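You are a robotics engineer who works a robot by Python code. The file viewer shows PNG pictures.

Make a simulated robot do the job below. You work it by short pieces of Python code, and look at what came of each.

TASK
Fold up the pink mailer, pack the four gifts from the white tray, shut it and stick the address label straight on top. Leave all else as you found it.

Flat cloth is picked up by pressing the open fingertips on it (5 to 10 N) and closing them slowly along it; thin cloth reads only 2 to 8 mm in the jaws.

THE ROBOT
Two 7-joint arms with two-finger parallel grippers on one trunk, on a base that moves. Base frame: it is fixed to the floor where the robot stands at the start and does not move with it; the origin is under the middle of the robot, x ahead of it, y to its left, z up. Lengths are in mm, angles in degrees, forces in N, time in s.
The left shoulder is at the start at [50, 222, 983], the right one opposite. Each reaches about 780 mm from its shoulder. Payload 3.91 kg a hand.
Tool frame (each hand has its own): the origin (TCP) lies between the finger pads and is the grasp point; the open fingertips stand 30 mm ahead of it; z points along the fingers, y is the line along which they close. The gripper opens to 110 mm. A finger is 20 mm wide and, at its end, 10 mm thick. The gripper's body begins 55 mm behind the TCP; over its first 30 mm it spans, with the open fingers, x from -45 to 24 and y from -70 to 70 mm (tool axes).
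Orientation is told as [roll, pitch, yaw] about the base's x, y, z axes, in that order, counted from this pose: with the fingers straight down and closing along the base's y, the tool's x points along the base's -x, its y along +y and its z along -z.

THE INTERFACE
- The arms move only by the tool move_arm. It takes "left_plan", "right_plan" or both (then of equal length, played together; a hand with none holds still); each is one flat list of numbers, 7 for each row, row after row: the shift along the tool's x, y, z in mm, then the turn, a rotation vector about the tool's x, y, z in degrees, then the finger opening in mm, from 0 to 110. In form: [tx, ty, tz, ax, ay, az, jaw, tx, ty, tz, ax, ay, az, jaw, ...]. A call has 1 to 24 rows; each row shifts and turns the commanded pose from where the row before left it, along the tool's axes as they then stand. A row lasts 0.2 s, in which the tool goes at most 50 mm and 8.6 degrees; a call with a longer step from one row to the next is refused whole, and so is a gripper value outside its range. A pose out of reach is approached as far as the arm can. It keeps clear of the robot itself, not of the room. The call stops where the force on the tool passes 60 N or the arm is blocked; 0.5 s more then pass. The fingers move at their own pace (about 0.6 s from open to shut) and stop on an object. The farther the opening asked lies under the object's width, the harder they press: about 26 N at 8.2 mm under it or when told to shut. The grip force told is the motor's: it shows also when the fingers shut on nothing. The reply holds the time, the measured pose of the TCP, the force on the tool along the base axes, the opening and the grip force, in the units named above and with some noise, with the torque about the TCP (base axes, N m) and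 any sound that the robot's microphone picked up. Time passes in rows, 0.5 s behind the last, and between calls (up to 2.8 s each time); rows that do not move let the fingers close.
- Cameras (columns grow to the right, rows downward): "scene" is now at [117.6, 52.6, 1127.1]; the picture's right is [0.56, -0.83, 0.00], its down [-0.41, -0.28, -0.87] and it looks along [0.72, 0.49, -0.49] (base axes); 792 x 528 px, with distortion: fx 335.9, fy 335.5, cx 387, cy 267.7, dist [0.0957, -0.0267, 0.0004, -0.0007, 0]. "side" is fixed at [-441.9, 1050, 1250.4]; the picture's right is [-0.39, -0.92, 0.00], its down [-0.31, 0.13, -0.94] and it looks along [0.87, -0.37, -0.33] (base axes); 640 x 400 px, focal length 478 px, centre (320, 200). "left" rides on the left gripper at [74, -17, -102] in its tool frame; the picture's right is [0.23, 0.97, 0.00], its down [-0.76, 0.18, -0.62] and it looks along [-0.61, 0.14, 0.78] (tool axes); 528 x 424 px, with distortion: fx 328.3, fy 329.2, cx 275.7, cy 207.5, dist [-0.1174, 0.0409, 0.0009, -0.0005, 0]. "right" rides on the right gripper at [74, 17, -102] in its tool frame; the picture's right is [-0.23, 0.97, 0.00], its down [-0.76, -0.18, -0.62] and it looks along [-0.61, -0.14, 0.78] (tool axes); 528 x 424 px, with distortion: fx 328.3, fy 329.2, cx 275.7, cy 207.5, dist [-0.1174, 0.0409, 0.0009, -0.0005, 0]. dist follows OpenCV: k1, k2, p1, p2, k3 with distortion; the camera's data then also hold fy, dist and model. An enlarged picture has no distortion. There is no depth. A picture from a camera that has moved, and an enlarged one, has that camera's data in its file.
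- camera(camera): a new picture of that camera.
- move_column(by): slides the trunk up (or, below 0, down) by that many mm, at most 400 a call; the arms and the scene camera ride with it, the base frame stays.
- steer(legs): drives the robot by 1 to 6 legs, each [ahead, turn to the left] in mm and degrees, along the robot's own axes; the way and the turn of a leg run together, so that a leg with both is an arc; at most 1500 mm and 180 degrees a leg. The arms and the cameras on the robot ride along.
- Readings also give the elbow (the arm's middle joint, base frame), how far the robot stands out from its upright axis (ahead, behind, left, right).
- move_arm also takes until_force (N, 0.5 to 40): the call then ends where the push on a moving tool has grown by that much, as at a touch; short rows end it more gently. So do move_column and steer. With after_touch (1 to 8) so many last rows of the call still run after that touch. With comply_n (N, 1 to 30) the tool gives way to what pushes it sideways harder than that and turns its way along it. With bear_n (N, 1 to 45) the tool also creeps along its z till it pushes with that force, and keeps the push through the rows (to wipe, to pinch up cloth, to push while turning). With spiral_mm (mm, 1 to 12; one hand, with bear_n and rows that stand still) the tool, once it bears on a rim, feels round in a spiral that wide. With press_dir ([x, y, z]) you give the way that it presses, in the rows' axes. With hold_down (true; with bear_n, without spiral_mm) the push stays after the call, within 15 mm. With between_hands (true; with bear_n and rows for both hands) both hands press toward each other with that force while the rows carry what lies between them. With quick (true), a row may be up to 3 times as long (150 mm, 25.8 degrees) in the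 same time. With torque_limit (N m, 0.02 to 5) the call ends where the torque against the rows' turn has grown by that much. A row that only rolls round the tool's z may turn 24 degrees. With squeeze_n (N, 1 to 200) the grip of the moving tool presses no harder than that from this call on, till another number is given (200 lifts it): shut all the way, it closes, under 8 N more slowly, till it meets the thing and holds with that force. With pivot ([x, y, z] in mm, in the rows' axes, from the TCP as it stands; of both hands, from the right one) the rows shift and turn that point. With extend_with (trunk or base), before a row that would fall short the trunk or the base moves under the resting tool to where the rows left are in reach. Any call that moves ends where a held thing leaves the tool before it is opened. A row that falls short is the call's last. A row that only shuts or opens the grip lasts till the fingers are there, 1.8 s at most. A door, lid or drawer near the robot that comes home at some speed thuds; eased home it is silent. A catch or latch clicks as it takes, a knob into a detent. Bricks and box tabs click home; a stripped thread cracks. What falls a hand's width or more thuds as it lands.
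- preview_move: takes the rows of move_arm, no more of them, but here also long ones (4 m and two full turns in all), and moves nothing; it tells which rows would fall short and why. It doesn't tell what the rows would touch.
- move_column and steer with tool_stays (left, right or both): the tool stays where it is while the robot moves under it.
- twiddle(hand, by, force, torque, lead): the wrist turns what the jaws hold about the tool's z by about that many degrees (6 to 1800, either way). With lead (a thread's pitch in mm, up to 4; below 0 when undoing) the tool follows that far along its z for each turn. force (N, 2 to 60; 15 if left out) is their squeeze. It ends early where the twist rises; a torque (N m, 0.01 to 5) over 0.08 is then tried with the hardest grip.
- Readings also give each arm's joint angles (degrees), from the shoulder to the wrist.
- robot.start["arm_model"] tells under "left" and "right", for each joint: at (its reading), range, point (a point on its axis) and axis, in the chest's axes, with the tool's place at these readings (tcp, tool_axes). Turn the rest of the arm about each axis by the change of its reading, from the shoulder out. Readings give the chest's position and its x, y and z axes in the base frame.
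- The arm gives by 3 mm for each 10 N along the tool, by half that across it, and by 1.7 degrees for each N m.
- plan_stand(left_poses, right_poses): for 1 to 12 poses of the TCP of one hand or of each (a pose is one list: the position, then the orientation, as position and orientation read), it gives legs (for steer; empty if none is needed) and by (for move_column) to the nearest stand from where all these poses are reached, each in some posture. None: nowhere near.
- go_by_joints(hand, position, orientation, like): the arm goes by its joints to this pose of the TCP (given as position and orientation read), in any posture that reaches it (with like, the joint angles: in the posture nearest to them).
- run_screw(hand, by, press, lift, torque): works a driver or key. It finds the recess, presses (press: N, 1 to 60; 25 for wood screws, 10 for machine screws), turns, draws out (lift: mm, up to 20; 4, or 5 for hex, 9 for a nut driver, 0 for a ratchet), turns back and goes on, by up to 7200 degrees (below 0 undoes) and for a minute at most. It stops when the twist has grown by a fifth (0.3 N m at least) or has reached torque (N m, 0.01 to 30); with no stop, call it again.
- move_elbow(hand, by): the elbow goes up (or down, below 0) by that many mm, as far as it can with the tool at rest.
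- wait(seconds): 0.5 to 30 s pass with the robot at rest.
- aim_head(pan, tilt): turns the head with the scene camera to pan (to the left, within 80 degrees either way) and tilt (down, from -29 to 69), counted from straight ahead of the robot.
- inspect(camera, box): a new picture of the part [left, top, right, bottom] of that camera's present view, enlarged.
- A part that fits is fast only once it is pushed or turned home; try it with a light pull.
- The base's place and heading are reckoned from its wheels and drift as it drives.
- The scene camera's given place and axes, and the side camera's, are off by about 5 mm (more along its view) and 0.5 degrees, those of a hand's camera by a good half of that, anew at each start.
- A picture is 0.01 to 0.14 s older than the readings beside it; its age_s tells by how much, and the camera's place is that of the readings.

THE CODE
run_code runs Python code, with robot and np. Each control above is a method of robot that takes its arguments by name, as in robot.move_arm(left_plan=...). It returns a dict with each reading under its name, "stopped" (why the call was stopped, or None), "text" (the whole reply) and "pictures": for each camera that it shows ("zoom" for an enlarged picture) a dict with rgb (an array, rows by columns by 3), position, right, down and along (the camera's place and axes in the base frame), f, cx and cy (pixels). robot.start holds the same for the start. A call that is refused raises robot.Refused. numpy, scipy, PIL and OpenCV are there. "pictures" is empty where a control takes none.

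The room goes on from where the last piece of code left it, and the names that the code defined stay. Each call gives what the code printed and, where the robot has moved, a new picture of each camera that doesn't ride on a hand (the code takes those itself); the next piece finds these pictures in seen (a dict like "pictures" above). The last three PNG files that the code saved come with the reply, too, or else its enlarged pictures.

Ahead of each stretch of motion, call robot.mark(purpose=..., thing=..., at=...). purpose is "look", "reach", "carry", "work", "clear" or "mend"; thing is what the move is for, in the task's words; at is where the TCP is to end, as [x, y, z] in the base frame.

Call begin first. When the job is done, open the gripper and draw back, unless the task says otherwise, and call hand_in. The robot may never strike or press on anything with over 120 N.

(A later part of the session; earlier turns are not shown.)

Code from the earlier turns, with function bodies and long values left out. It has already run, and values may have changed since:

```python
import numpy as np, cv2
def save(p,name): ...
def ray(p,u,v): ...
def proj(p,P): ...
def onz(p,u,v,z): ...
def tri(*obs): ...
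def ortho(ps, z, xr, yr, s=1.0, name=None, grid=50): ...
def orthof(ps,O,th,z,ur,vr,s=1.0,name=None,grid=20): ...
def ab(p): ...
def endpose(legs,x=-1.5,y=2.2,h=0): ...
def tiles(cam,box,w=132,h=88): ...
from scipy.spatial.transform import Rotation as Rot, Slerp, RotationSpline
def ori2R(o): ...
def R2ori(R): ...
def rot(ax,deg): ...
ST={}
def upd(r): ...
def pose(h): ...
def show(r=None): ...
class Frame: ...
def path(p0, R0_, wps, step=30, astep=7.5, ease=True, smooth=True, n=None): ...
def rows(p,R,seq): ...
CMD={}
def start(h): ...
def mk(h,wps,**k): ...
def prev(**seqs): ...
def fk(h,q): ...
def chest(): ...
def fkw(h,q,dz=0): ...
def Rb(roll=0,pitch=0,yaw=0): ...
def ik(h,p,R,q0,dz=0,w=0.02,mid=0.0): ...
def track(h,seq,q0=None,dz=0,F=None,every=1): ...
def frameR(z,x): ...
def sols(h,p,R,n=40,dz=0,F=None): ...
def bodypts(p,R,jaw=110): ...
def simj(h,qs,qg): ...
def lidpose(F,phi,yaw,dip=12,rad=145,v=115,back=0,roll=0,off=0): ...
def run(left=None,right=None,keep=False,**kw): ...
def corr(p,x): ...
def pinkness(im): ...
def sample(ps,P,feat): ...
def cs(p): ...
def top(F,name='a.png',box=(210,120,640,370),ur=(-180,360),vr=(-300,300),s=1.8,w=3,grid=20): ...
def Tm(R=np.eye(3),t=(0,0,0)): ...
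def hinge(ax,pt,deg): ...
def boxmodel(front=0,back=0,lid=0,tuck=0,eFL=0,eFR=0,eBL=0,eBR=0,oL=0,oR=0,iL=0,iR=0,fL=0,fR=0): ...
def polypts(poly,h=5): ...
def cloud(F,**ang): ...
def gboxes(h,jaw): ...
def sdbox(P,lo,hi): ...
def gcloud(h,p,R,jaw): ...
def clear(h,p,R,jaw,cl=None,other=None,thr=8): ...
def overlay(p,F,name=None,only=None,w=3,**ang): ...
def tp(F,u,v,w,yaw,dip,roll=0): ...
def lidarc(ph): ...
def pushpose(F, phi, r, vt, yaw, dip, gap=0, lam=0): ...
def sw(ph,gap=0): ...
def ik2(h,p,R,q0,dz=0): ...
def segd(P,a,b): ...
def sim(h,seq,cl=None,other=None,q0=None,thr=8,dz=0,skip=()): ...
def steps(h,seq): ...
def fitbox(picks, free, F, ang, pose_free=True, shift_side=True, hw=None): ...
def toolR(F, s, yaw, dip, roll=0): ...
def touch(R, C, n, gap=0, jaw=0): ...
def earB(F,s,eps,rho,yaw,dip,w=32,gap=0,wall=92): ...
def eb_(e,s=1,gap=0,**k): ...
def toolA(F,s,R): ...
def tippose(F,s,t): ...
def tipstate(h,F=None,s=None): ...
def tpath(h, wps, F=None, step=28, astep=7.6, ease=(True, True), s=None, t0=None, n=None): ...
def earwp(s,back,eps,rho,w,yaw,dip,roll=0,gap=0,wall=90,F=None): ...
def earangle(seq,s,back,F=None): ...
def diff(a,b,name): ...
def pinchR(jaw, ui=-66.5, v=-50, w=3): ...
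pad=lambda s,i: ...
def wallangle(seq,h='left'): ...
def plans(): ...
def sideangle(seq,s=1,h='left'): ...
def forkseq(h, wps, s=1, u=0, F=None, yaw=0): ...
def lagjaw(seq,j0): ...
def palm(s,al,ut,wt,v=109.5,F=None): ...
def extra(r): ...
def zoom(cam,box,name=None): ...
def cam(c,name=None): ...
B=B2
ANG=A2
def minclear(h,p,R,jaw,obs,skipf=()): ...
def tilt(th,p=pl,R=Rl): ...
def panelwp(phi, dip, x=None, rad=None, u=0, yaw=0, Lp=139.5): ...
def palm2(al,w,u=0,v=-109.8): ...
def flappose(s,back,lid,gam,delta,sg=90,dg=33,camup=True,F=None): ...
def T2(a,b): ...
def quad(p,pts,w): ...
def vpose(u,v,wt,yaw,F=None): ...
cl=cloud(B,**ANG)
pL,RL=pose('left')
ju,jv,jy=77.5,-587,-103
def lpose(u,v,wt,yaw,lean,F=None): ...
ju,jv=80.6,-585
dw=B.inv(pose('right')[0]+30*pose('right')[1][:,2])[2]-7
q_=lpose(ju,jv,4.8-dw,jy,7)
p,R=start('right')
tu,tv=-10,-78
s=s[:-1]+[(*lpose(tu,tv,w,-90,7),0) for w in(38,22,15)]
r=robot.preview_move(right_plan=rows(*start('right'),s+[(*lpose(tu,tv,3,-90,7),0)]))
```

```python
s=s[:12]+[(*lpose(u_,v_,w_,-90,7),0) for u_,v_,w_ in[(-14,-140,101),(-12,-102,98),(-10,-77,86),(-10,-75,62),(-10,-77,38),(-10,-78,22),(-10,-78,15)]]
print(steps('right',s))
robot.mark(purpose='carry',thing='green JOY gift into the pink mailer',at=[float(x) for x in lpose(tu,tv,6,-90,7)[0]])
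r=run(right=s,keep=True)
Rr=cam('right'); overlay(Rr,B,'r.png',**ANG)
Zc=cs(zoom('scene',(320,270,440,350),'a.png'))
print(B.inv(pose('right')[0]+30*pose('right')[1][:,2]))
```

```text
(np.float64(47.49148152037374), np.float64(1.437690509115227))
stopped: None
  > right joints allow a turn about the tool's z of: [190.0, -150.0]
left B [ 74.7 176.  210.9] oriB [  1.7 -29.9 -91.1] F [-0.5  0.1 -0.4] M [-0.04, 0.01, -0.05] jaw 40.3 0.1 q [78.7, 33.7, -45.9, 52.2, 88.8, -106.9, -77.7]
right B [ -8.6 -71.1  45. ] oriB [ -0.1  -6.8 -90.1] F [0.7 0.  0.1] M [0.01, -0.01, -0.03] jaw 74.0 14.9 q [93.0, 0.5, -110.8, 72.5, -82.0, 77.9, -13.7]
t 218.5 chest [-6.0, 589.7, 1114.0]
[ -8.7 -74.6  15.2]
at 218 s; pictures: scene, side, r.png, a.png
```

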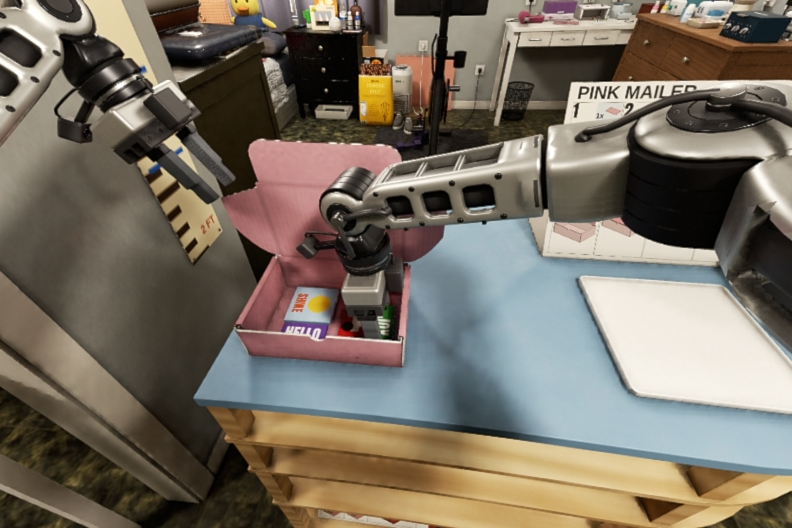

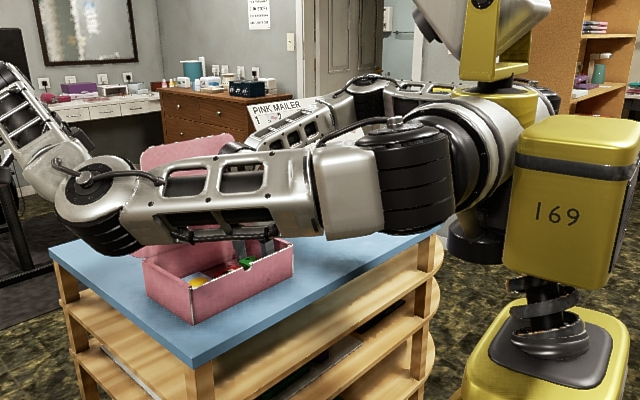

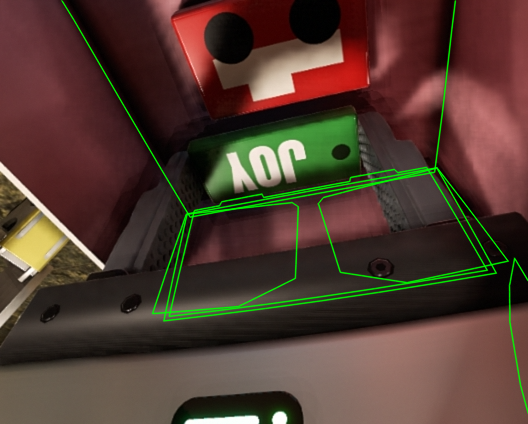

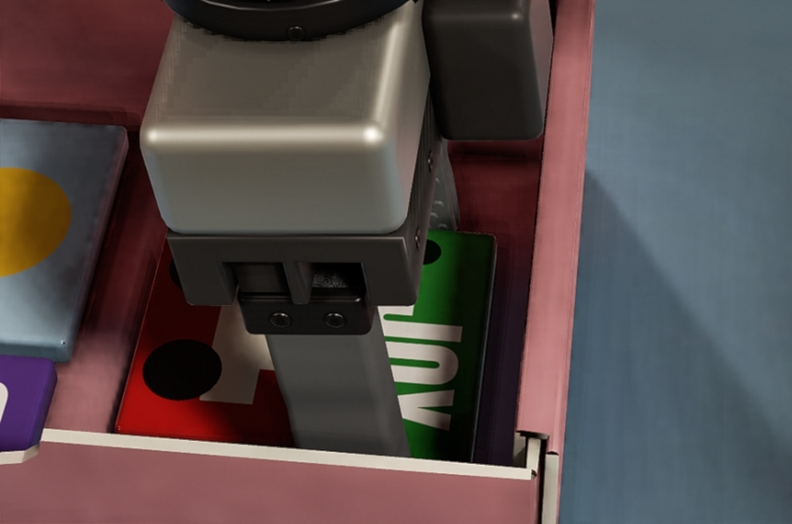

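```python
print('JOY left',[B.inv(onz(Rr,*q,800.5+19.5)).round(1) for q in[(190,154),(357,115)]],'right',[B.inv(onz(Rr,*q,800.5+19.5)).round(1) for q in[(214,202),(361,175)]])
print('car right',[B.inv(onz(Rr,*q,800.5+10.5)).round(1) for q in[(208,118),(369,88)]])
```

```text
JOY left [array([-44.6, -59.5,  19.5]), array([ 27.9, -57.8,  19.5])] right [array([-44.7, -89.6,  19.5]), array([ 27.8, -90. ,  19.5])]
car right [array([-33.6, -49.4,  10.5]), array([ 35.2, -51.9,  10.5])]
at 218 s; pictures: none, as the robot has not moved
```

```python
q_=lpose(tu,tv-0.5,5.8,-90,7)
r=run(right=[(*lpose(tu,tv-0.5,8.5,-90,7),0),(*q_,0),(*q_,0),(*q_,82)],keep=True)
Rr=cam('right','r.png')
def tuckpose(back,lid,tau,chi=40,rho=32,vg=68,s=-1,F=None):
    F=F or B; T=boxmodel(**{**ANG,'back':back,'lid':lid,'tuck':tau})['tuck'][0]
    tip=F(T[:3,:3]@np.array([272.5+rho,s*vg,1.5])+T[:3,3]); A=F.R@T[:3,:3]
    es,ev=A[:,0],-s*A[:,1]; c=np.radians(chi)
    z=np.cos(c)*ev-np.sin(c)*es; x=np.sin(c)*ev+np.cos(c)*es
    R=np.c_[x,np.cross(z,x),z]; return tip-30*z,R
bk,ld=84,7
tp,tR=tuckpose(bk,ld,0)
p,R=start('right')
sT0=mk('right',[(p+[0,0,40],R,82),(*lpose(-14,-90,105,-90,3),60),(B([-20,-170,215]),toolR(B,-1,0,68,90),44),(B([40,-172,295]),toolR(B,-1,0,48,90),44),(tp-48*tR[:,2],tR,44)],step=42)
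print(len(sT0),toolA(B,-1,tR),B.inv(tp))
q=sim('right',sT0,cl,other=('left',pL,RL,40),thr=10)
sT1=[(*tuckpose(bk,ld,t),3) for t in np.linspace(0,100,14)]
fL=flappose(1,bk,ld,0,60,sg=96,dg=38,camup=False)
q=sim('right',sT1,lambda i:cloud(B,**{**ANG,'tuck':np.linspace(0,100,14)[i]}),other=('left',*fL,3),q0=q,thr=10,skip=('tuck/f',))
r=robot.preview_move(right_plan=rows(*start('right'),sT0+[sT1[0],sT1[4],sT1[9],sT1[13]])); print(r['text'])
```

```text
stopped: None
  > right joints allow a turn about the tool's z of: [190.0, -150.0]
left B [ 74.8 175.9 210.9] oriB [  1.7 -29.9 -91.1] F [-0.8  0.  -0.8] M [0.02, 0.0, -0.01] jaw 40.3 0.2 q [78.7, 33.7, -45.9, 52.2, 88.8, -106.9, -77.7]
right B [ -9.4 -72.5  36.4] oriB [  0.   -6.7 -90.1] F [0.8 1.2 0.4] M [0.03, 0.0, -0.02] jaw 82.0 0.0 q [92.2, 0.5, -111.3, 72.2, -82.7, 77.1, -13.6]
t 219.6 chest [-6.0, 589.7, 1114.0]
11 [ 0.8 40.  88.7] [ 74.3 -91.  254.4]
r 0 ['front/F- 7'] 
r 10 [] [ 95.  34. -81.  79. -57.  63. -43.]
r 9 ['j5=-159'] 
r 10 ['j5=-164'] 
r 11 ['j5=-164'] 
r 12 ['j5=-161'] 
r 13 [] [  21.   21.  -37.  115. -155.   20.  -91.]
every row is in reach
at 220 s; pictures: scene, side, r.png
```

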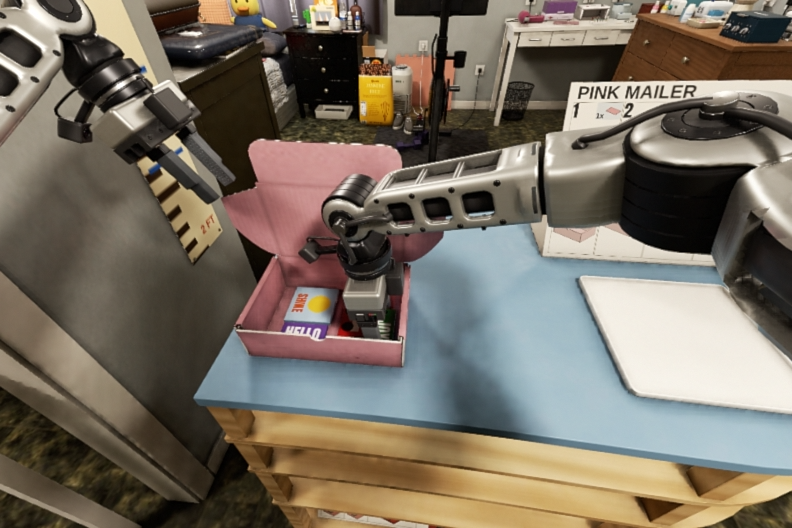

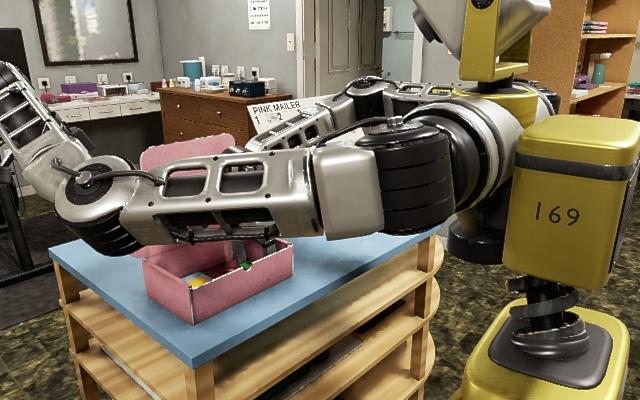

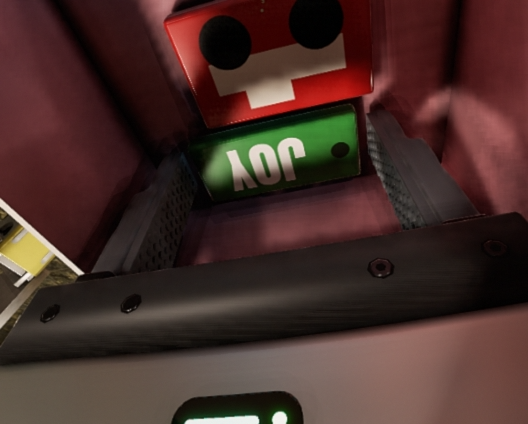

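```python
sT0=[(a,b,82 if i<3 else 44) for i,(a,b,_) in enumerate(sT0)]
robot.mark(purpose='reach',thing='tuck flap of the mailer lid',at=[float(x) for x in tp])
r=run(right=sT0,keep=True,squeeze_n=200)
Rr=cam('right'); overlay(Rr,B,'r.png',**ANG)
Ll=cam('left'); overlay(Ll,B,'l.png',**ANG)
Z=cs(zoom('scene',(200,120,480,307))); overlay(Z,B,'a.png',**ANG)
```

```text
stopped: None
  > right joints allow a turn about the tool's z of: [250.0, -130.0]
left B [ 74.7 175.9 211.1] oriB [  1.7 -29.9 -91.1] F [ 0.5 -0.7 -0.4] M [0.02, 0.0, -0.01] jaw 40.3 0.1 q [78.7, 33.7, -45.9, 52.3, 88.8, -106.9, -77.7]
right B [  74.6 -126.5  285.9] oriB [  1.8  50.2 -89. ] F [0.5 0.6 0.6] M [0.02, 0.01, -0.01] jaw 44.4 0.2 q [95.0, 33.9, -80.0, 78.8, -57.1, 63.4, -42.6]
t 222.3 chest [-6.0, 589.5, 1114.2]
at 222 s; pictures: scene, side, r.png, l.png, a.png
```

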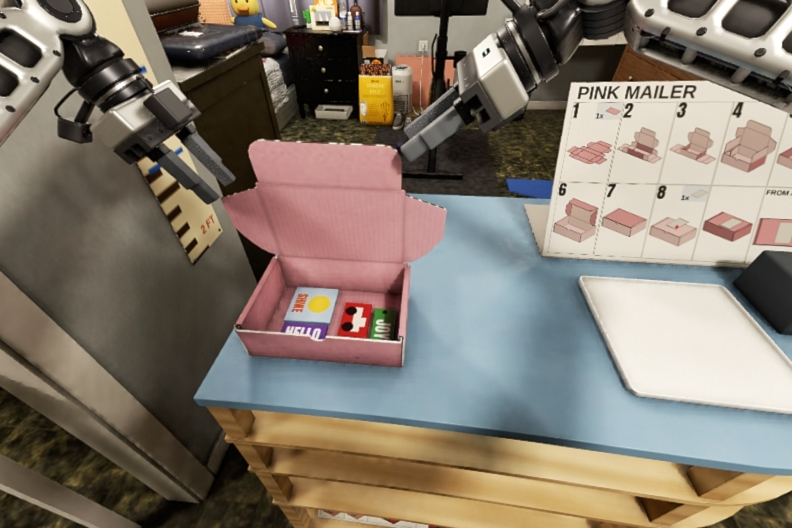

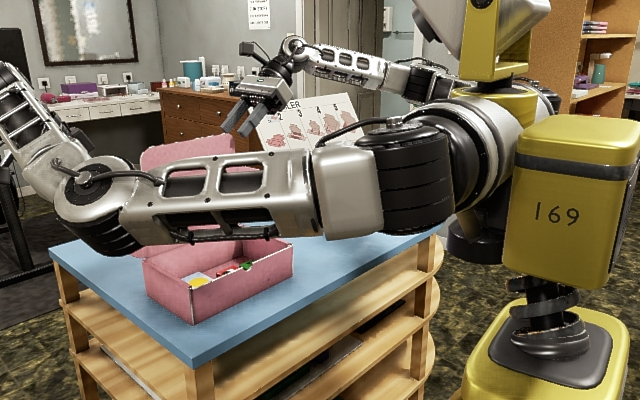

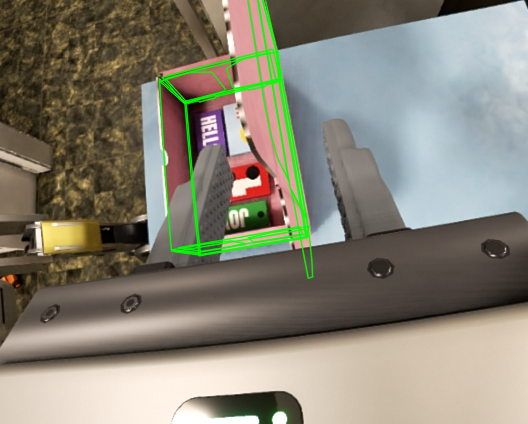

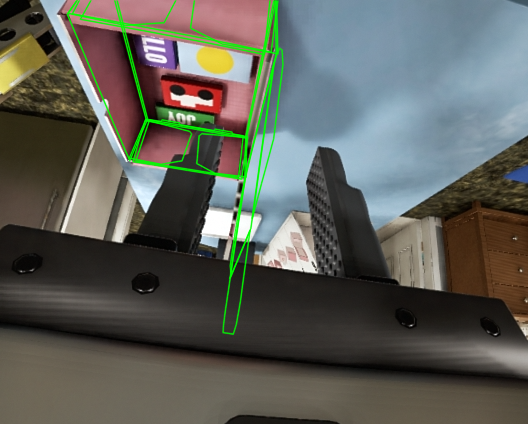

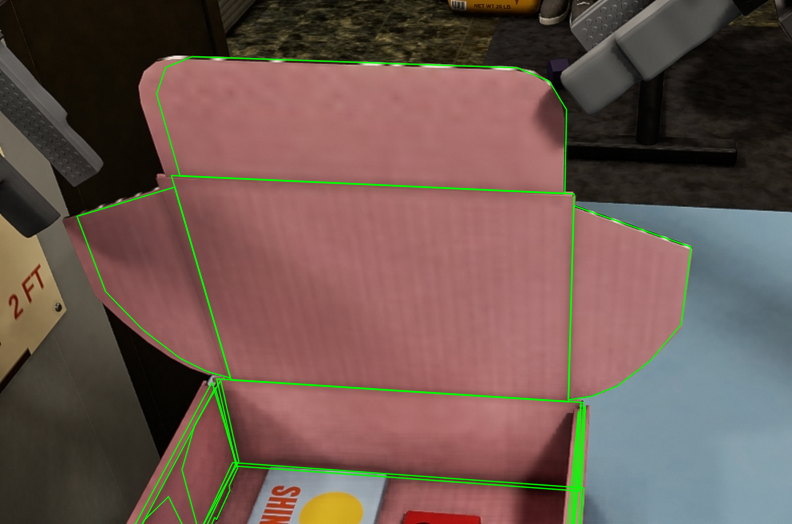

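```python
picks=[(Z,(65,219),'fL',(246,159)),(Z,(692,247),'fR',(246,-159)),(Z,(158,175),'lid',(272.5,100.5)),(Z,(575,194),'lid',(272.5,-100.5)),(Z,(569,400),'lid',(137.5,-100.5)),(Z,(139,92),'tuck',(315,96)),(Z,(567,110),'tuck',(315,-96)),(Z,(682,323),'fR',(198,-159))]
G,a=fitbox(picks,['back','lid','tuck'],B,{**ANG,'tuck':0},pose_free=False)
overlay(Rr,G,'r.png',w=1.5,**a); overlay(Ll,G,'l.png',w=1.5,**a); overlay(Z,G,'a.png',**a)
```

```text
dpose [0.  0.1 0.3] side [-0.  0. -0.] {'back': 86.1, 'lid': 5.4, 'tuck': 0.3}
res [3.8 1.6 5.  2.  2.3 6.8 1.9 2. ]
at 222 s; pictures: r.png, l.png, a.png
```

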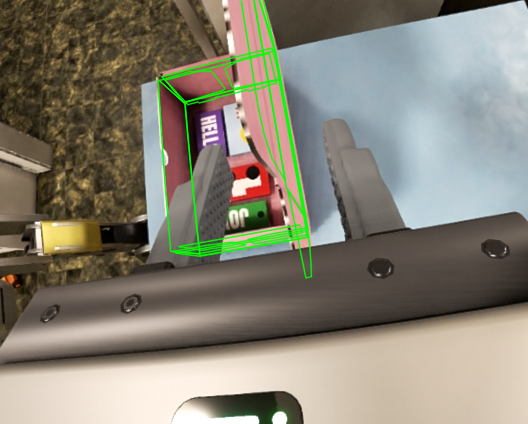

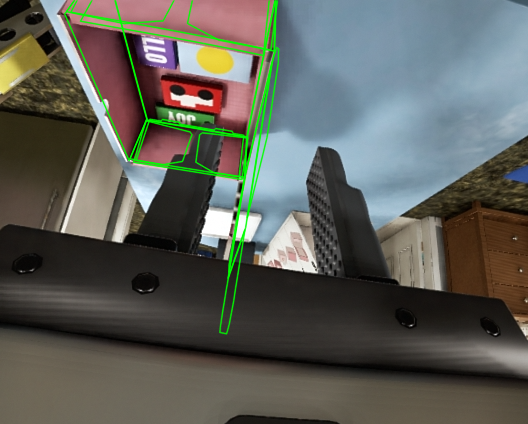

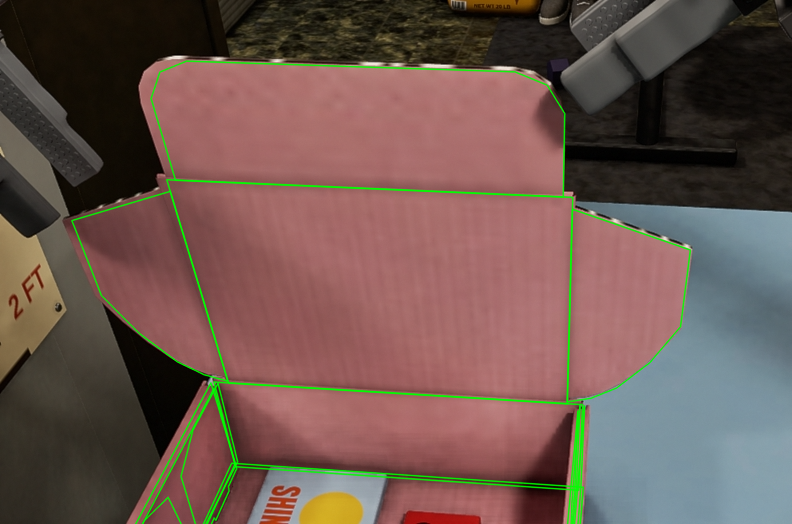

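```python
Hz=zoom('right',(200,110,380,255),'r.png')
Lz=zoom('left',(180,20,380,180),'l.png')
Zs=zoom('side',(120,120,270,214),'b.png')
```

```text
at 222 s; pictures: r.png, l.png, b.png
```

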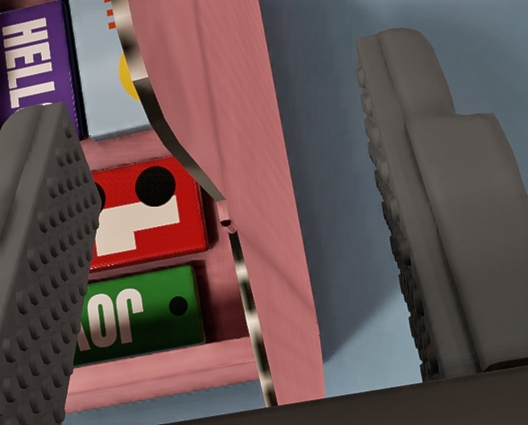

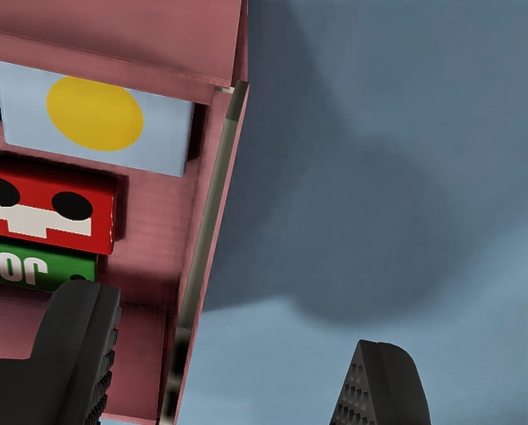

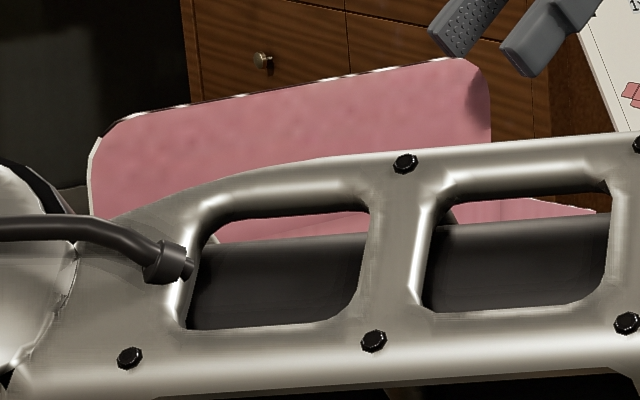

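```python
print('lid corner',T2((Z,573,193),(Hz,223,210)))
print('tuck corner',T2((Z,541,75),(Hz,141,78)),T2((Z,518,67),(Hz,141,78)),T2((Z,553,85),(Hz,141,78)))
def onplane(p,px,u0,w0,ang):
    o,d=ray(p,*px); o=B.inv(o); d=B.R.T@d; n=np.array([np.cos(np.radians(ang)),0,np.sin(np.radians(ang))])
    t=((np.array([u0,0,w0])-o)@n)/(d@n); return (o+t*d).round(1)
for ang in(2,4):
    print(ang,[onplane(Z,px,73.5,68,ang) for px in[(65,219),(692,247),(158,175),(575,194),(569,400),(222,378),(139,92),(567,110),(350,62)]])
print('left cam: flap lower corner',T2((Z,100,292),(Lz,240,84)))
```

```text
lid corner (array([ 67. , -98.7, 208.1]), [2.0, 2.0])
tuck corner (array([ 63.5, -87. , 264.4]), [1.6, 1.6]) (array([ 63.5, -81.7, 265.3]), [6.7, 6.7]) (array([ 62.9, -89.4, 261.9]), [1.6, 1.6])
2 [array([ 69.7, 162.6, 177.4]), array([  69.6, -159.2,  179.5]), array([ 68.7, 104.1, 205.9]), array([  68.7, -101.4,  205.9]), array([  73.4, -101.3,   71.6]), array([ 73.4, 104. ,  71.3]), array([ 67.2, 100.6, 249. ]), array([ 67.2, -96.9, 248.1]), array([ 66.6,  -1.2, 266.7])]
4 [array([ 65.7, 159.7, 180. ]), array([  65.5, -158.9,  182. ]), array([ 63.7, 101.3, 208.7]), array([  63.7, -101.7,  208.8]), array([  73.2, -101.3,   71.7]), array([ 73.3, 104. ,  71.4]), array([ 60.6,  97. , 252. ]), array([ 60.7, -97.3, 251.1]), array([ 59.4,  -3.4, 269.7])]
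left cam: flap lower corner (array([ 70.5, 162.6, 127.3]), [3.8, 3.8])
at 222 s; pictures: none, as the robot has not moved
```

```python
BL=Frame(B([0,0.7,2]),B.th); bk,ld=86.2,6.8
ANG.update(back=bk,lid=ld)
fLp=flappose(1,bk,ld,0,60,sg=96,dg=38,camup=False,F=BL); tRp=tuckpose(bk,ld,0,chi=42,F=BL)
CMD.pop('left',None)
sl=[(fLp[0]-d*fLp[1][:,2],fLp[1],j) for d,j in[(36,40),(20,40),(6,32),(0,24)]]
sr=[(tRp[0]-d*tRp[1][:,2],tRp[1],j) for d,j in[(38,44),(21,44),(6,34),(0,24)]]
print(steps('left',sl),steps('right',sr))
r=prev(left=sl,right=sr)
if 'every row' in r['text']:
    robot.mark(purpose='reach',thing='tuck flap and left flap of the mailer lid',at=[float(x) for x in tRp[0]])
    r=run(left=sl,right=sr,keep=True)
    Rr=cam('right','r.png'); Ll=cam('left','l.png')
    Z=cs(zoom('scene',(200,120,480,307))); overlay(Z,BL,'a.png',**ANG)
```

```text
(np.float64(16.0), np.float64(1.549652219047874)) (np.float64(17.0), np.float64(2.8281486877461024))
{'left': 4, 'right': 4} every row is in reach
stopped: None
  > left joints allow a turn about the tool's z of: [90.0, -240.0]
  > right joints allow a turn about the tool's z of: [260.0, -130.0]
left B [ 68.4 153.5 192.2] oriB [  3.3 -30.  -91.5] F [ 0.8  0.1 -0.2] M [-0.01, 0.02, 0.03] jaw 23.9 0.1 q [73.1, 35.4, -44.7, 61.6, 89.0, -102.8, -73.1]
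right B [ 64.6 -86.5 259.1] oriB [  4.6  48.2 -86.9] F [-0.6 -0.4  0.3] M [-0.04, -0.01, -0.01] jaw 23.9 0.0 q [94.8, 29.7, -84.2, 81.2, -61.6, 57.0, -39.0]
t 223.6 chest [-6.8, 591.5, 1116.4]
at 224 s; pictures: scene, side, r.png, l.png, a.png
```

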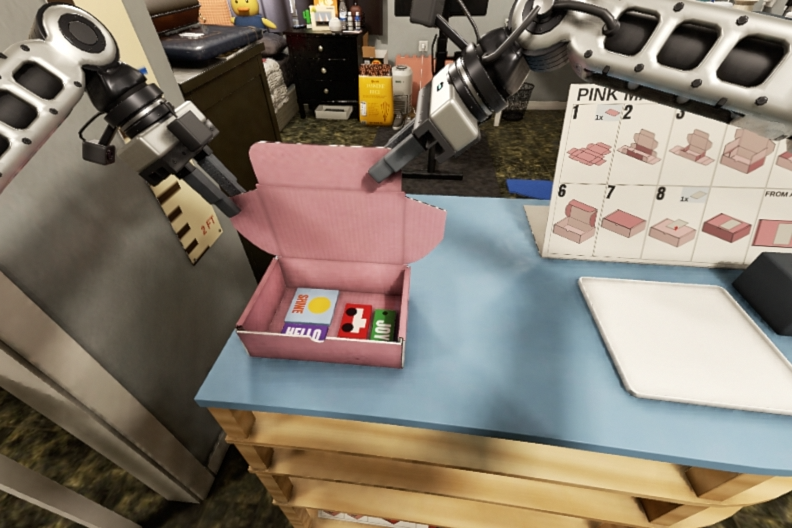

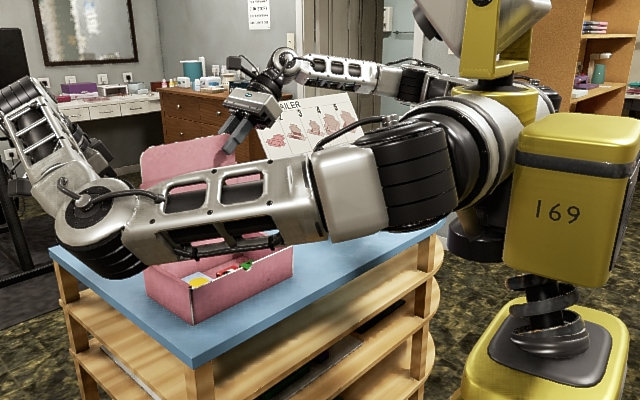

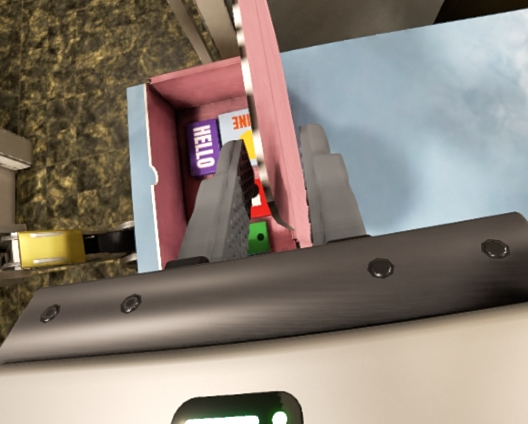

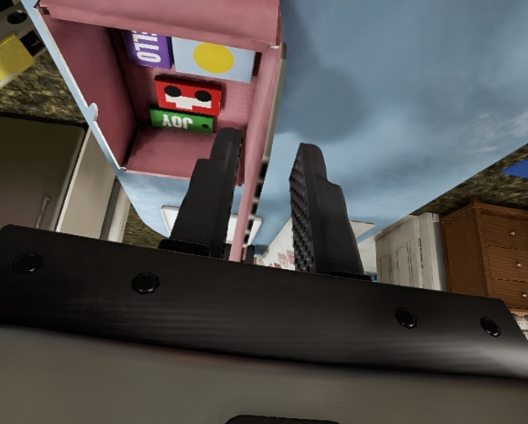

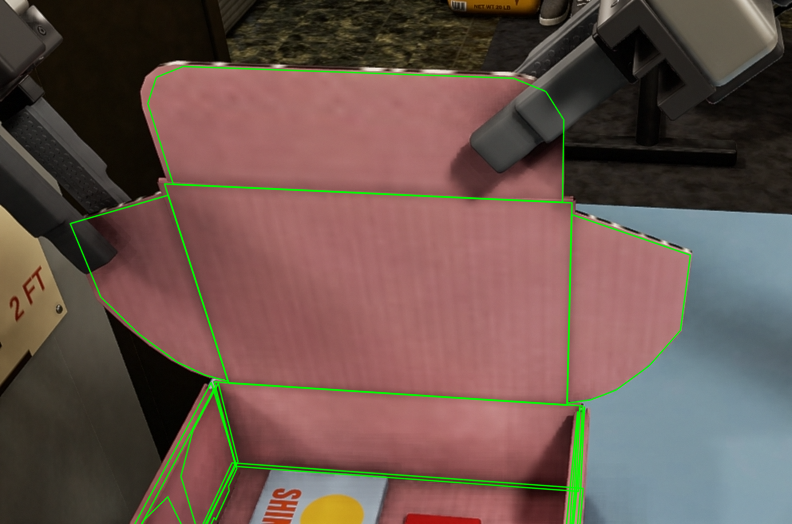

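```python
r=run(left=[(*fLp,0)],right=[(*tRp,0)],keep=True,squeeze_n=15)
taus=[4,11,19,27,35,43,51,59,67,75,83,91,96]
sT1=[(*tuckpose(bk,ld,t,chi=42,F=BL),0) for t in taus]
print(steps('right',sT1)); r=prev(right=sT1)
```

```text
stopped: None
  > left joints allow a turn about the tool's z of: [90.0, -240.0]
  > right joints allow a turn about the tool's z of: [260.0, -130.0]
left B [ 68.9 153.5 192.2] oriB [  3.6 -30.  -91.6] F [0.6 0.4 0.9] M [0.03, 0.0, 0.04] jaw 1.9 15.7 q [73.0, 35.4, -44.6, 61.8, 89.0, -102.6, -73.1]
right B [ 64.6 -86.4 259.4] oriB [  4.6  48.  -86.8] F [ 0.4 -0.3 -0.3] M [-0.04, 0.02, 0.04] jaw 2.2 15.8 q [94.7, 29.6, -84.0, 80.9, -61.4, 57.3, -39.3]
t 225.2 chest [-6.7, 591.5, 1116.4]
(np.float64(7.264713277205096), np.float64(7.9998521236332865))
{'right': 13} every row is in reach
at 225 s; pictures: scene, side
```

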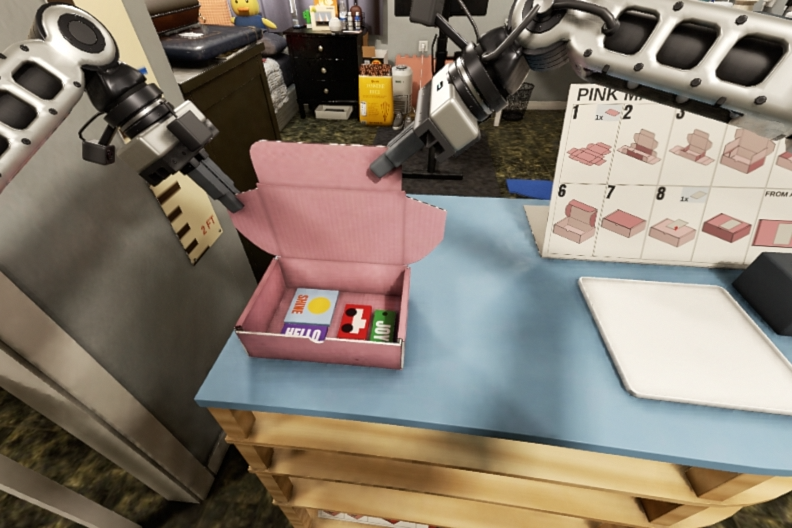

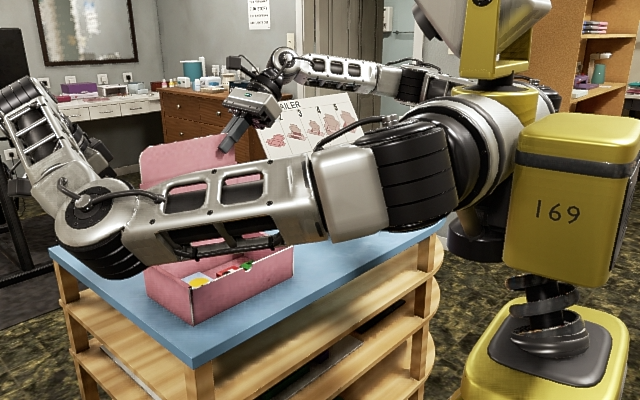

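```python
robot.mark(purpose='work',thing='tuck flap of the mailer lid',at=[float(x) for x in sT1[-1][0]])
r=run(right=sT1,keep=True)
print('elbow',B.inv(np.array(ST['right_elbow'])), 'cmd',B.inv(sT1[-1][0]))
Rr=cam('right','r.png')
Z=cs(zoom('scene',(200,120,480,307))); overlay(Z,BL,'a.png',**{**ANG,'tuck':96})
```

```text
stopped: None
  > right joints allow a turn about the tool's z of: [80.0, -90.0]
left B [ 68.5 154.  192.4] oriB [  4.  -29.7 -91.7] F [0.6 0.4 1.3] M [0.27, -0.17, 0.08] jaw 2.2 15.9 q [73.3, 35.5, -44.6, 62.0, 88.9, -102.7, -72.9]
right B [ 18.5 -86.5 199.9] oriB [ 96.3  -6.8 -42.1] F [-1.3  1.6  3.5] M [-0.05, -0.02, 0.22] jaw 2.1 16.0 q [20.3, 19.6, -36.4, 117.5, -162.7, 23.7, -84.1]
t 228.5 chest [-7.4, 590.7, 1114.0]
elbow [-267.9 -435.    52.2] cmd [ 16.4 -89.6 197. ]
at 228 s; pictures: scene, side, r.png, a.png
```

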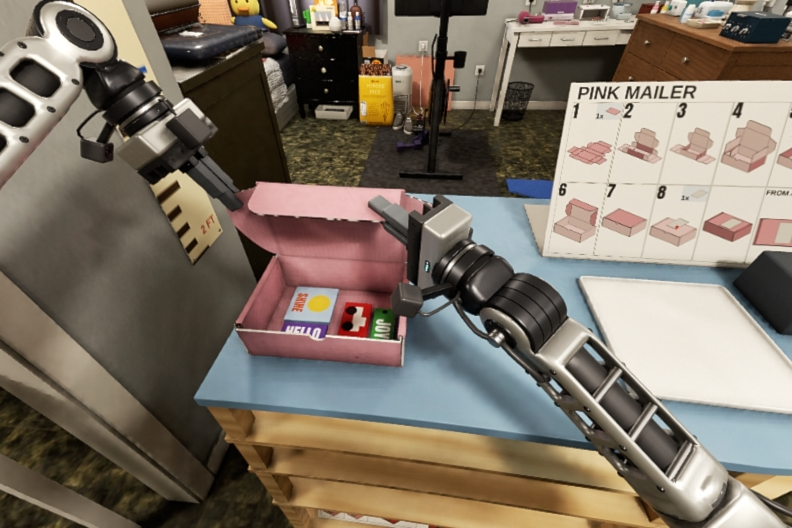

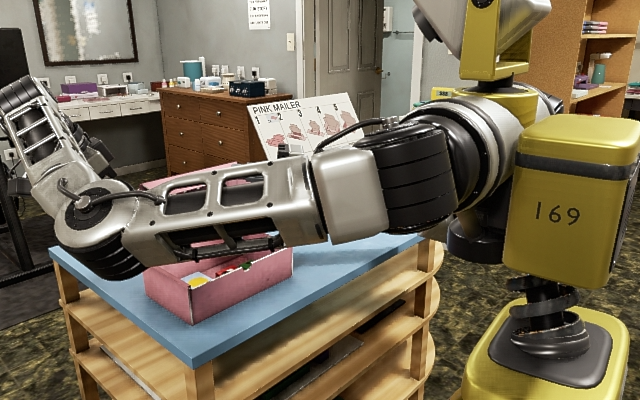

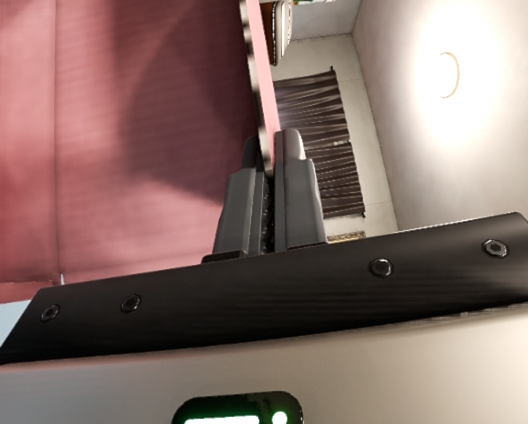

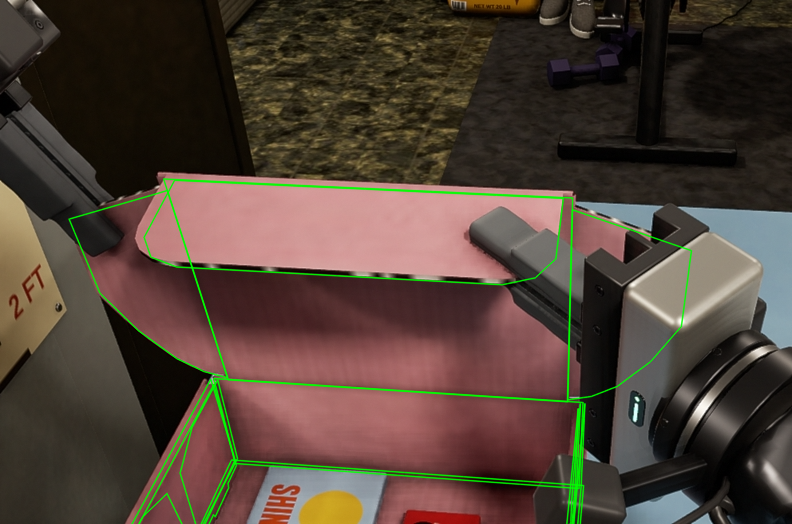

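```python
def TP(t): return tuckpose(bk,ld,t,chi=42,F=BL)
sb=[(*TP(t),0) for t in(91,83,75,67,59)]+[(*TP(52),38)]
a52=TP(52); fRp=flappose(-1,bk,ld,0,60,sg=96,dg=38,camup=True,F=BL)
R35=TP(38)[1]
CMD0=CMD['right']; CMD['right']=sb[-1][:2]
sb2=mk('right',[(a52[0]-42*a52[1][:,2],R35,40),(B([45,-168,255]),Slerp([0,1],Rot.from_matrix([R35,fRp[1]]))(0.6).as_matrix(),44),(fRp[0]-42*fRp[1][:,2],fRp[1],44),(fRp[0]-15*fRp[1][:,2],fRp[1],40),(*fRp,26)],step=24)
CMD['right']=CMD0
print(len(sb),len(sb2),steps('right',sb+sb2))
cl2=cloud(BL,**{**ANG,'tuck':51})
q=sim('right',sb,None)
q=sim('right',sb2,cl2,q0=q,thr=9)
r=prev(right=sb+sb2)
for x in sb2: print(B.inv(x[0]+30*x[1][:,2]).round(0),x[2],end=' ')
```

```text
6 11 (np.float64(23.61801062748512), np.float64(7.9998521236332865))
r 5 [] [  35.    5.  -23.  118. -145.   78.  -65.]
r 10 [] [  69.   24.  -47.   83. -100.   93.  -35.]
{'right': 17} every row is in reach
[ 32. -76. 228.] 40 [ 19. -92. 235.] 40 [  15. -104.  236.] 44 [  23. -120.  235.] 44 [  37. -137.  234.] 44 [  50. -149.  232.] 44 [  60. -155.  226.] 44 [  67. -159.  212.] 44 [  68. -156.  196.] 40 [  69. -143.  176.] 26 [  70. -138.  166.] 26
at 228 s; pictures: scene, side
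```

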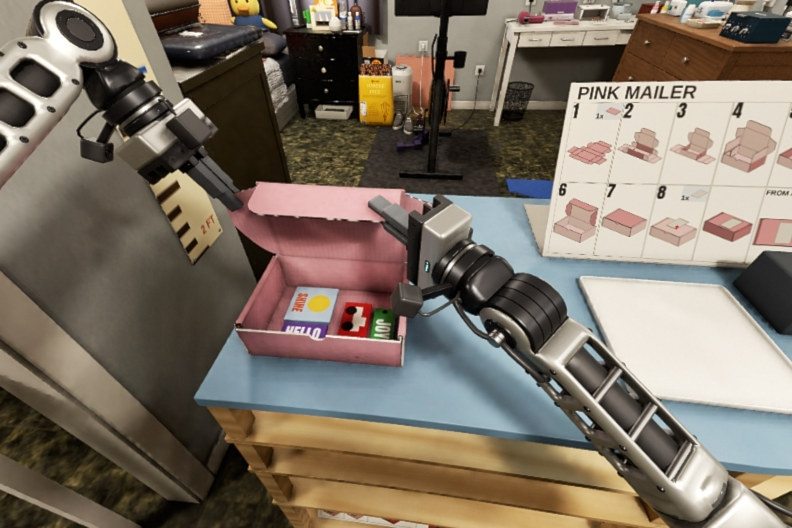

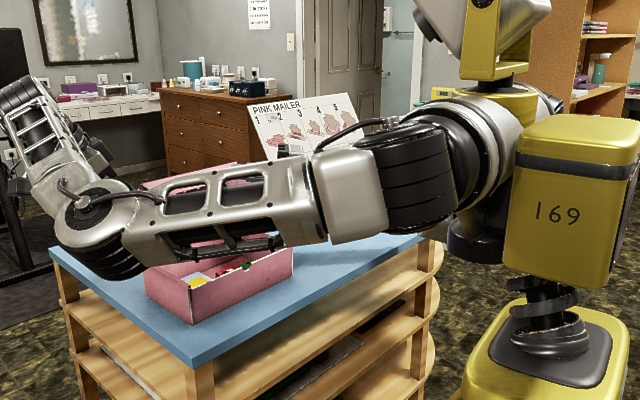

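```python
robot.mark(purpose='reach',thing='right flap of the mailer lid',at=[float(x) for x in fRp[0]])
r=run(right=sb+sb2[:8],keep=True)
print('elbow',B.inv(np.array(ST['right_elbow'])),'cmd',B.inv(sb2[7][0]))
Rr=cam('right'); overlay(Rr,BL,'r.png',w=1.5,**{**ANG,'tuck':51})
Z=cs(zoom('scene',(200,120,480,307))); overlay(Z,BL,'a.png',**{**ANG,'tuck':51})
```

```text
stopped: None
  > right joints allow a turn about the tool's z of: [210.0, -130.0]
left B [ 68.4 153.8 192.5] oriB [  3.6 -30.  -91.6] F [0.3 0.6 0.4] M [0.03, -0.03, -0.01] jaw 1.8 15.8 q [73.5, 35.3, -44.6, 61.5, 89.1, -103.1, -72.9]
right B [  65.9 -173.1  237.2] oriB [  8.   31.5 -85.3] F [-0.4  0.1  0.2] M [-0.01, 0.03, -0.04] jaw 44.2 0.1 q [65.6, 20.1, -31.9, 87.1, -107.6, 104.0, -37.1]
t 231.7 chest [-7.3, 590.4, 1114.6]
elbow [-118.  -419.6  216. ] cmd [  64.1 -174.3  237.4]
at 232 s; pictures: scene, side, r.png, a.png
```

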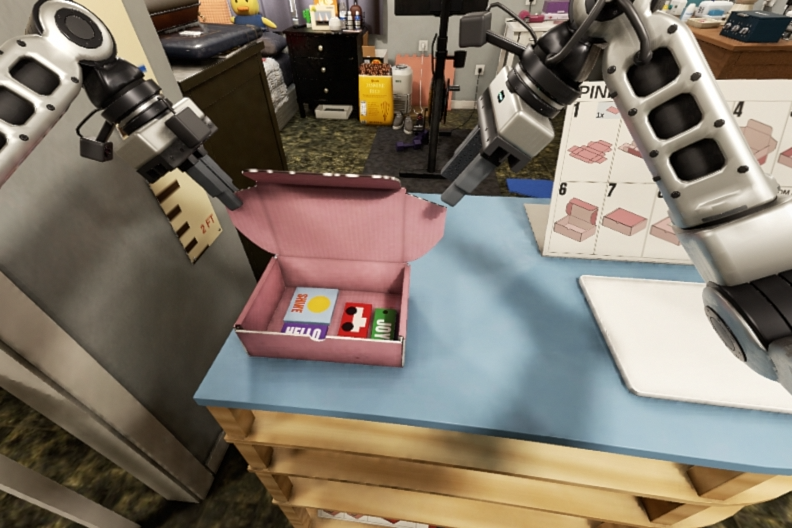

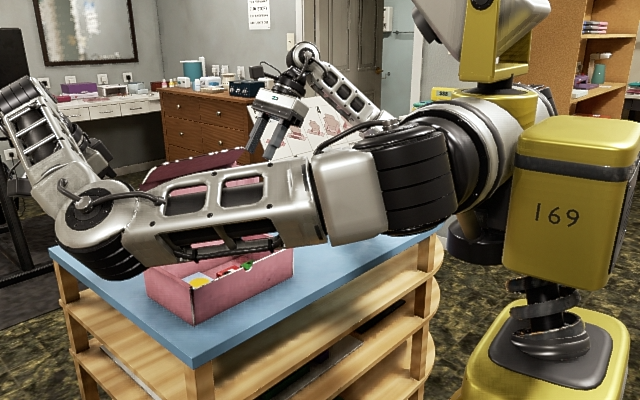

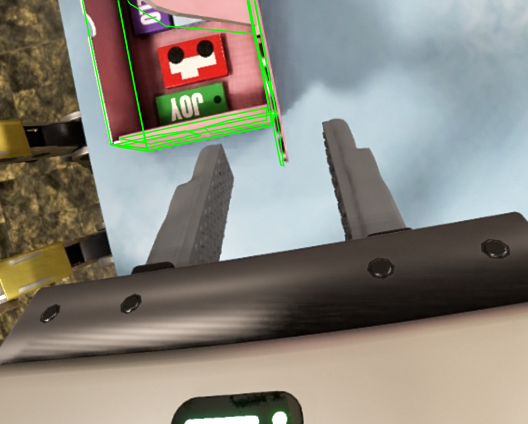

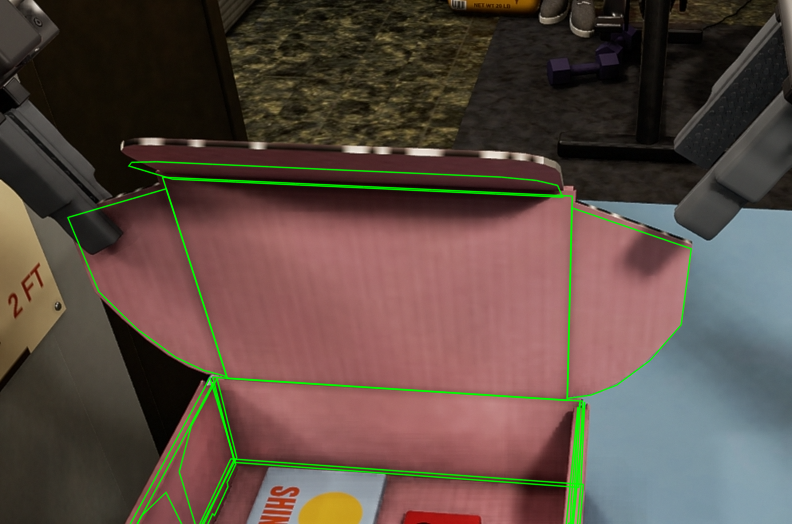

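```python
ANG['tuck']=43
sin_=sb2[8:]
gam=[4,11,19,27,35,43,51,59,67,75,83,90,94]
low=[(87.5,10),(89,16),(90,23),(90,31),(90,39),(90,46),(90,51)]
sts=[(bk,ld,g) for g in gam]+[(b_,l_,94) for b_,l_ in low]
def FP(s,st,j=0,delta=60): return (*flappose(s,*st,delta,sg=96,dg=38,camup=(s<0),F=BL),j)
SL=[FP(1,st) for st in sts]; SR=[FP(-1,st) for st in sts]
r=robot.preview_move(left_plan=rows(*start('left'),[(*fLp,0)]*3+SL),right_plan=rows(*start('right'),sin_+SR)); print(r['text'])
cls=lambda i:cloud(BL,**{**ANG,'back':sts[i][0],'lid':sts[i][1],'fL':sts[i][2],'fR':sts[i][2]})
sim('left',SL,cls,other=lambda i:('right',*SR[i][:2],3),thr=9,skip=('fL/f','fL/F'))
q=sim('right',sin_,None)
sim('right',SR,cls,q0=q,thr=9,skip=('fR/f','fR/F'))
print(B.inv(SL[-1][0]+30*SL[-1][1][:,2]),toolA(B,1,SL[-1][1]))
```

```text
every row is in reach
l 12 ['tuck/body 7'] 
l 13 ['tuck/body 7'] 
l 14 ['tuck/body 7'] 
l 15 ['tuck/body 7'] 
l 16 ['tuck/body 7', 'j4=139'] 
l 17 ['tuck/body 7', 'j4=139'] 
l 18 ['tuck/body 7', 'j4=138'] 
l 19 ['tuck/body 7'] [ 26.  60. -67. 135. -37. -65.  94.]
r 2 [] [  67.   23.  -45.   83. -102.   95.  -36.]
r 18 ['j6=109'] 
r 19 ['j6=113'] [  99.  -14. -134.  114. -149.  113.  153.]
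[-28.   98.5 101.5] [92.   9.1 86.9]
at 232 s; pictures: scene, side
```

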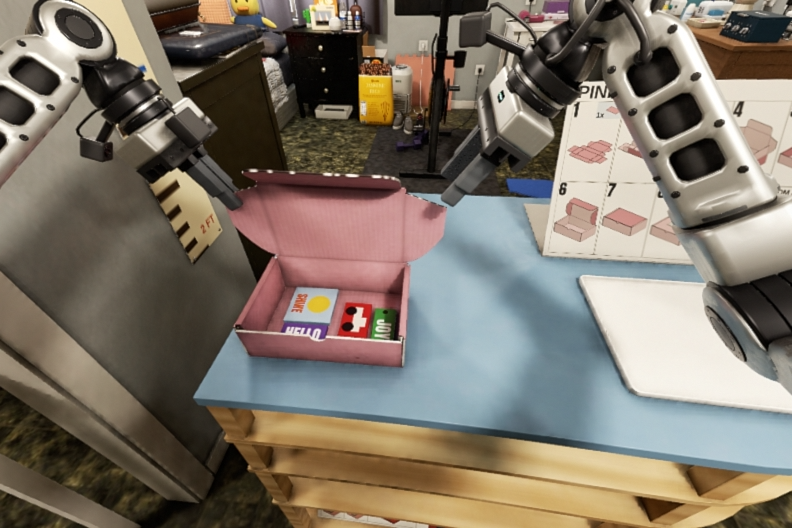

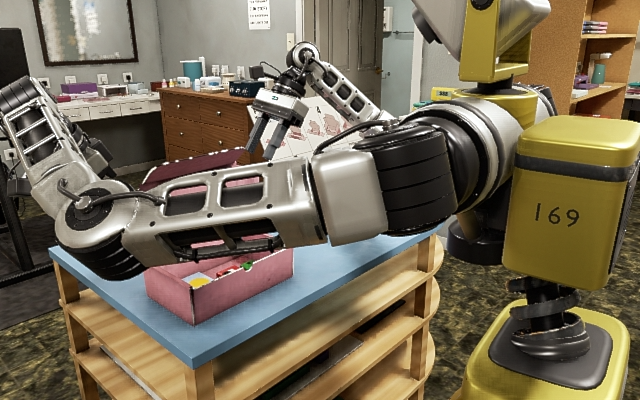

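```python
r=run(right=sin_+[(*fRp,0)],keep=True,squeeze_n=15,quiet=True)
upd(r); print('jaw',ST['right_gripper_width'],ST['right_gripper_force'],'F',ST['right_ft_force'],'meas',B.inv(pose('right')[0]),'cmd',B.inv(fRp[0]))
Rr=cam('right','r.png')
if 1<ST['right_gripper_width']<4:
    robot.mark(purpose='work',thing='side flaps of the mailer lid',at=[float(x) for x in SR[12][0]])
    r=run(left=SL[:13],right=SR[:13],keep=True)
    print('cmd',B.inv(SL[12][0]),B.inv(SR[12][0]))
    A2={**ANG,'fL':94,'fR':94}
    Rr=cam('right'); overlay(Rr,BL,'r.png',w=1.5,**A2); Ll=cam('left'); overlay(Ll,BL,'l.png',w=1.5,**A2)
```

```text
jaw 2.2 13.1 F [-0.1, 0.6, -0.1] meas [  72.  -151.7  192.6] cmd [  68.6 -152.8  192.2]
stopped: None
  > left joints allow a turn about the tool's z of: [240.0, -140.0]
  > right joints allow a turn about the tool's z of: [90.0, -270.0]
left B [ 16.5  99.1 190.6] oriB [ -0.1 -33.4   4.8] F [-0.4  6.1  0.7] M [0.02, 0.05, 0.18] jaw 2.3 15.8 q [61.4, 41.5, -47.6, 114.6, 49.3, -99.2, 51.2]
right B [ 18.  -94.7 189.8] oriB [ -0.3  33.4 174.9] F [-0.3 -4.6 -0.9] M [-0.1, -0.02, -0.18] jaw 2.1 16.3 q [75.4, 9.5, -67.9, 100.2, -137.5, 111.1, 83.4]
t 237.0 chest [-8.1, 590.4, 1115.9]
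cmd [ 15.8  97.5 189.4] [ 15.8 -96.1 189.4]
at 237 s; pictures: scene, side, r.png, l.png
```

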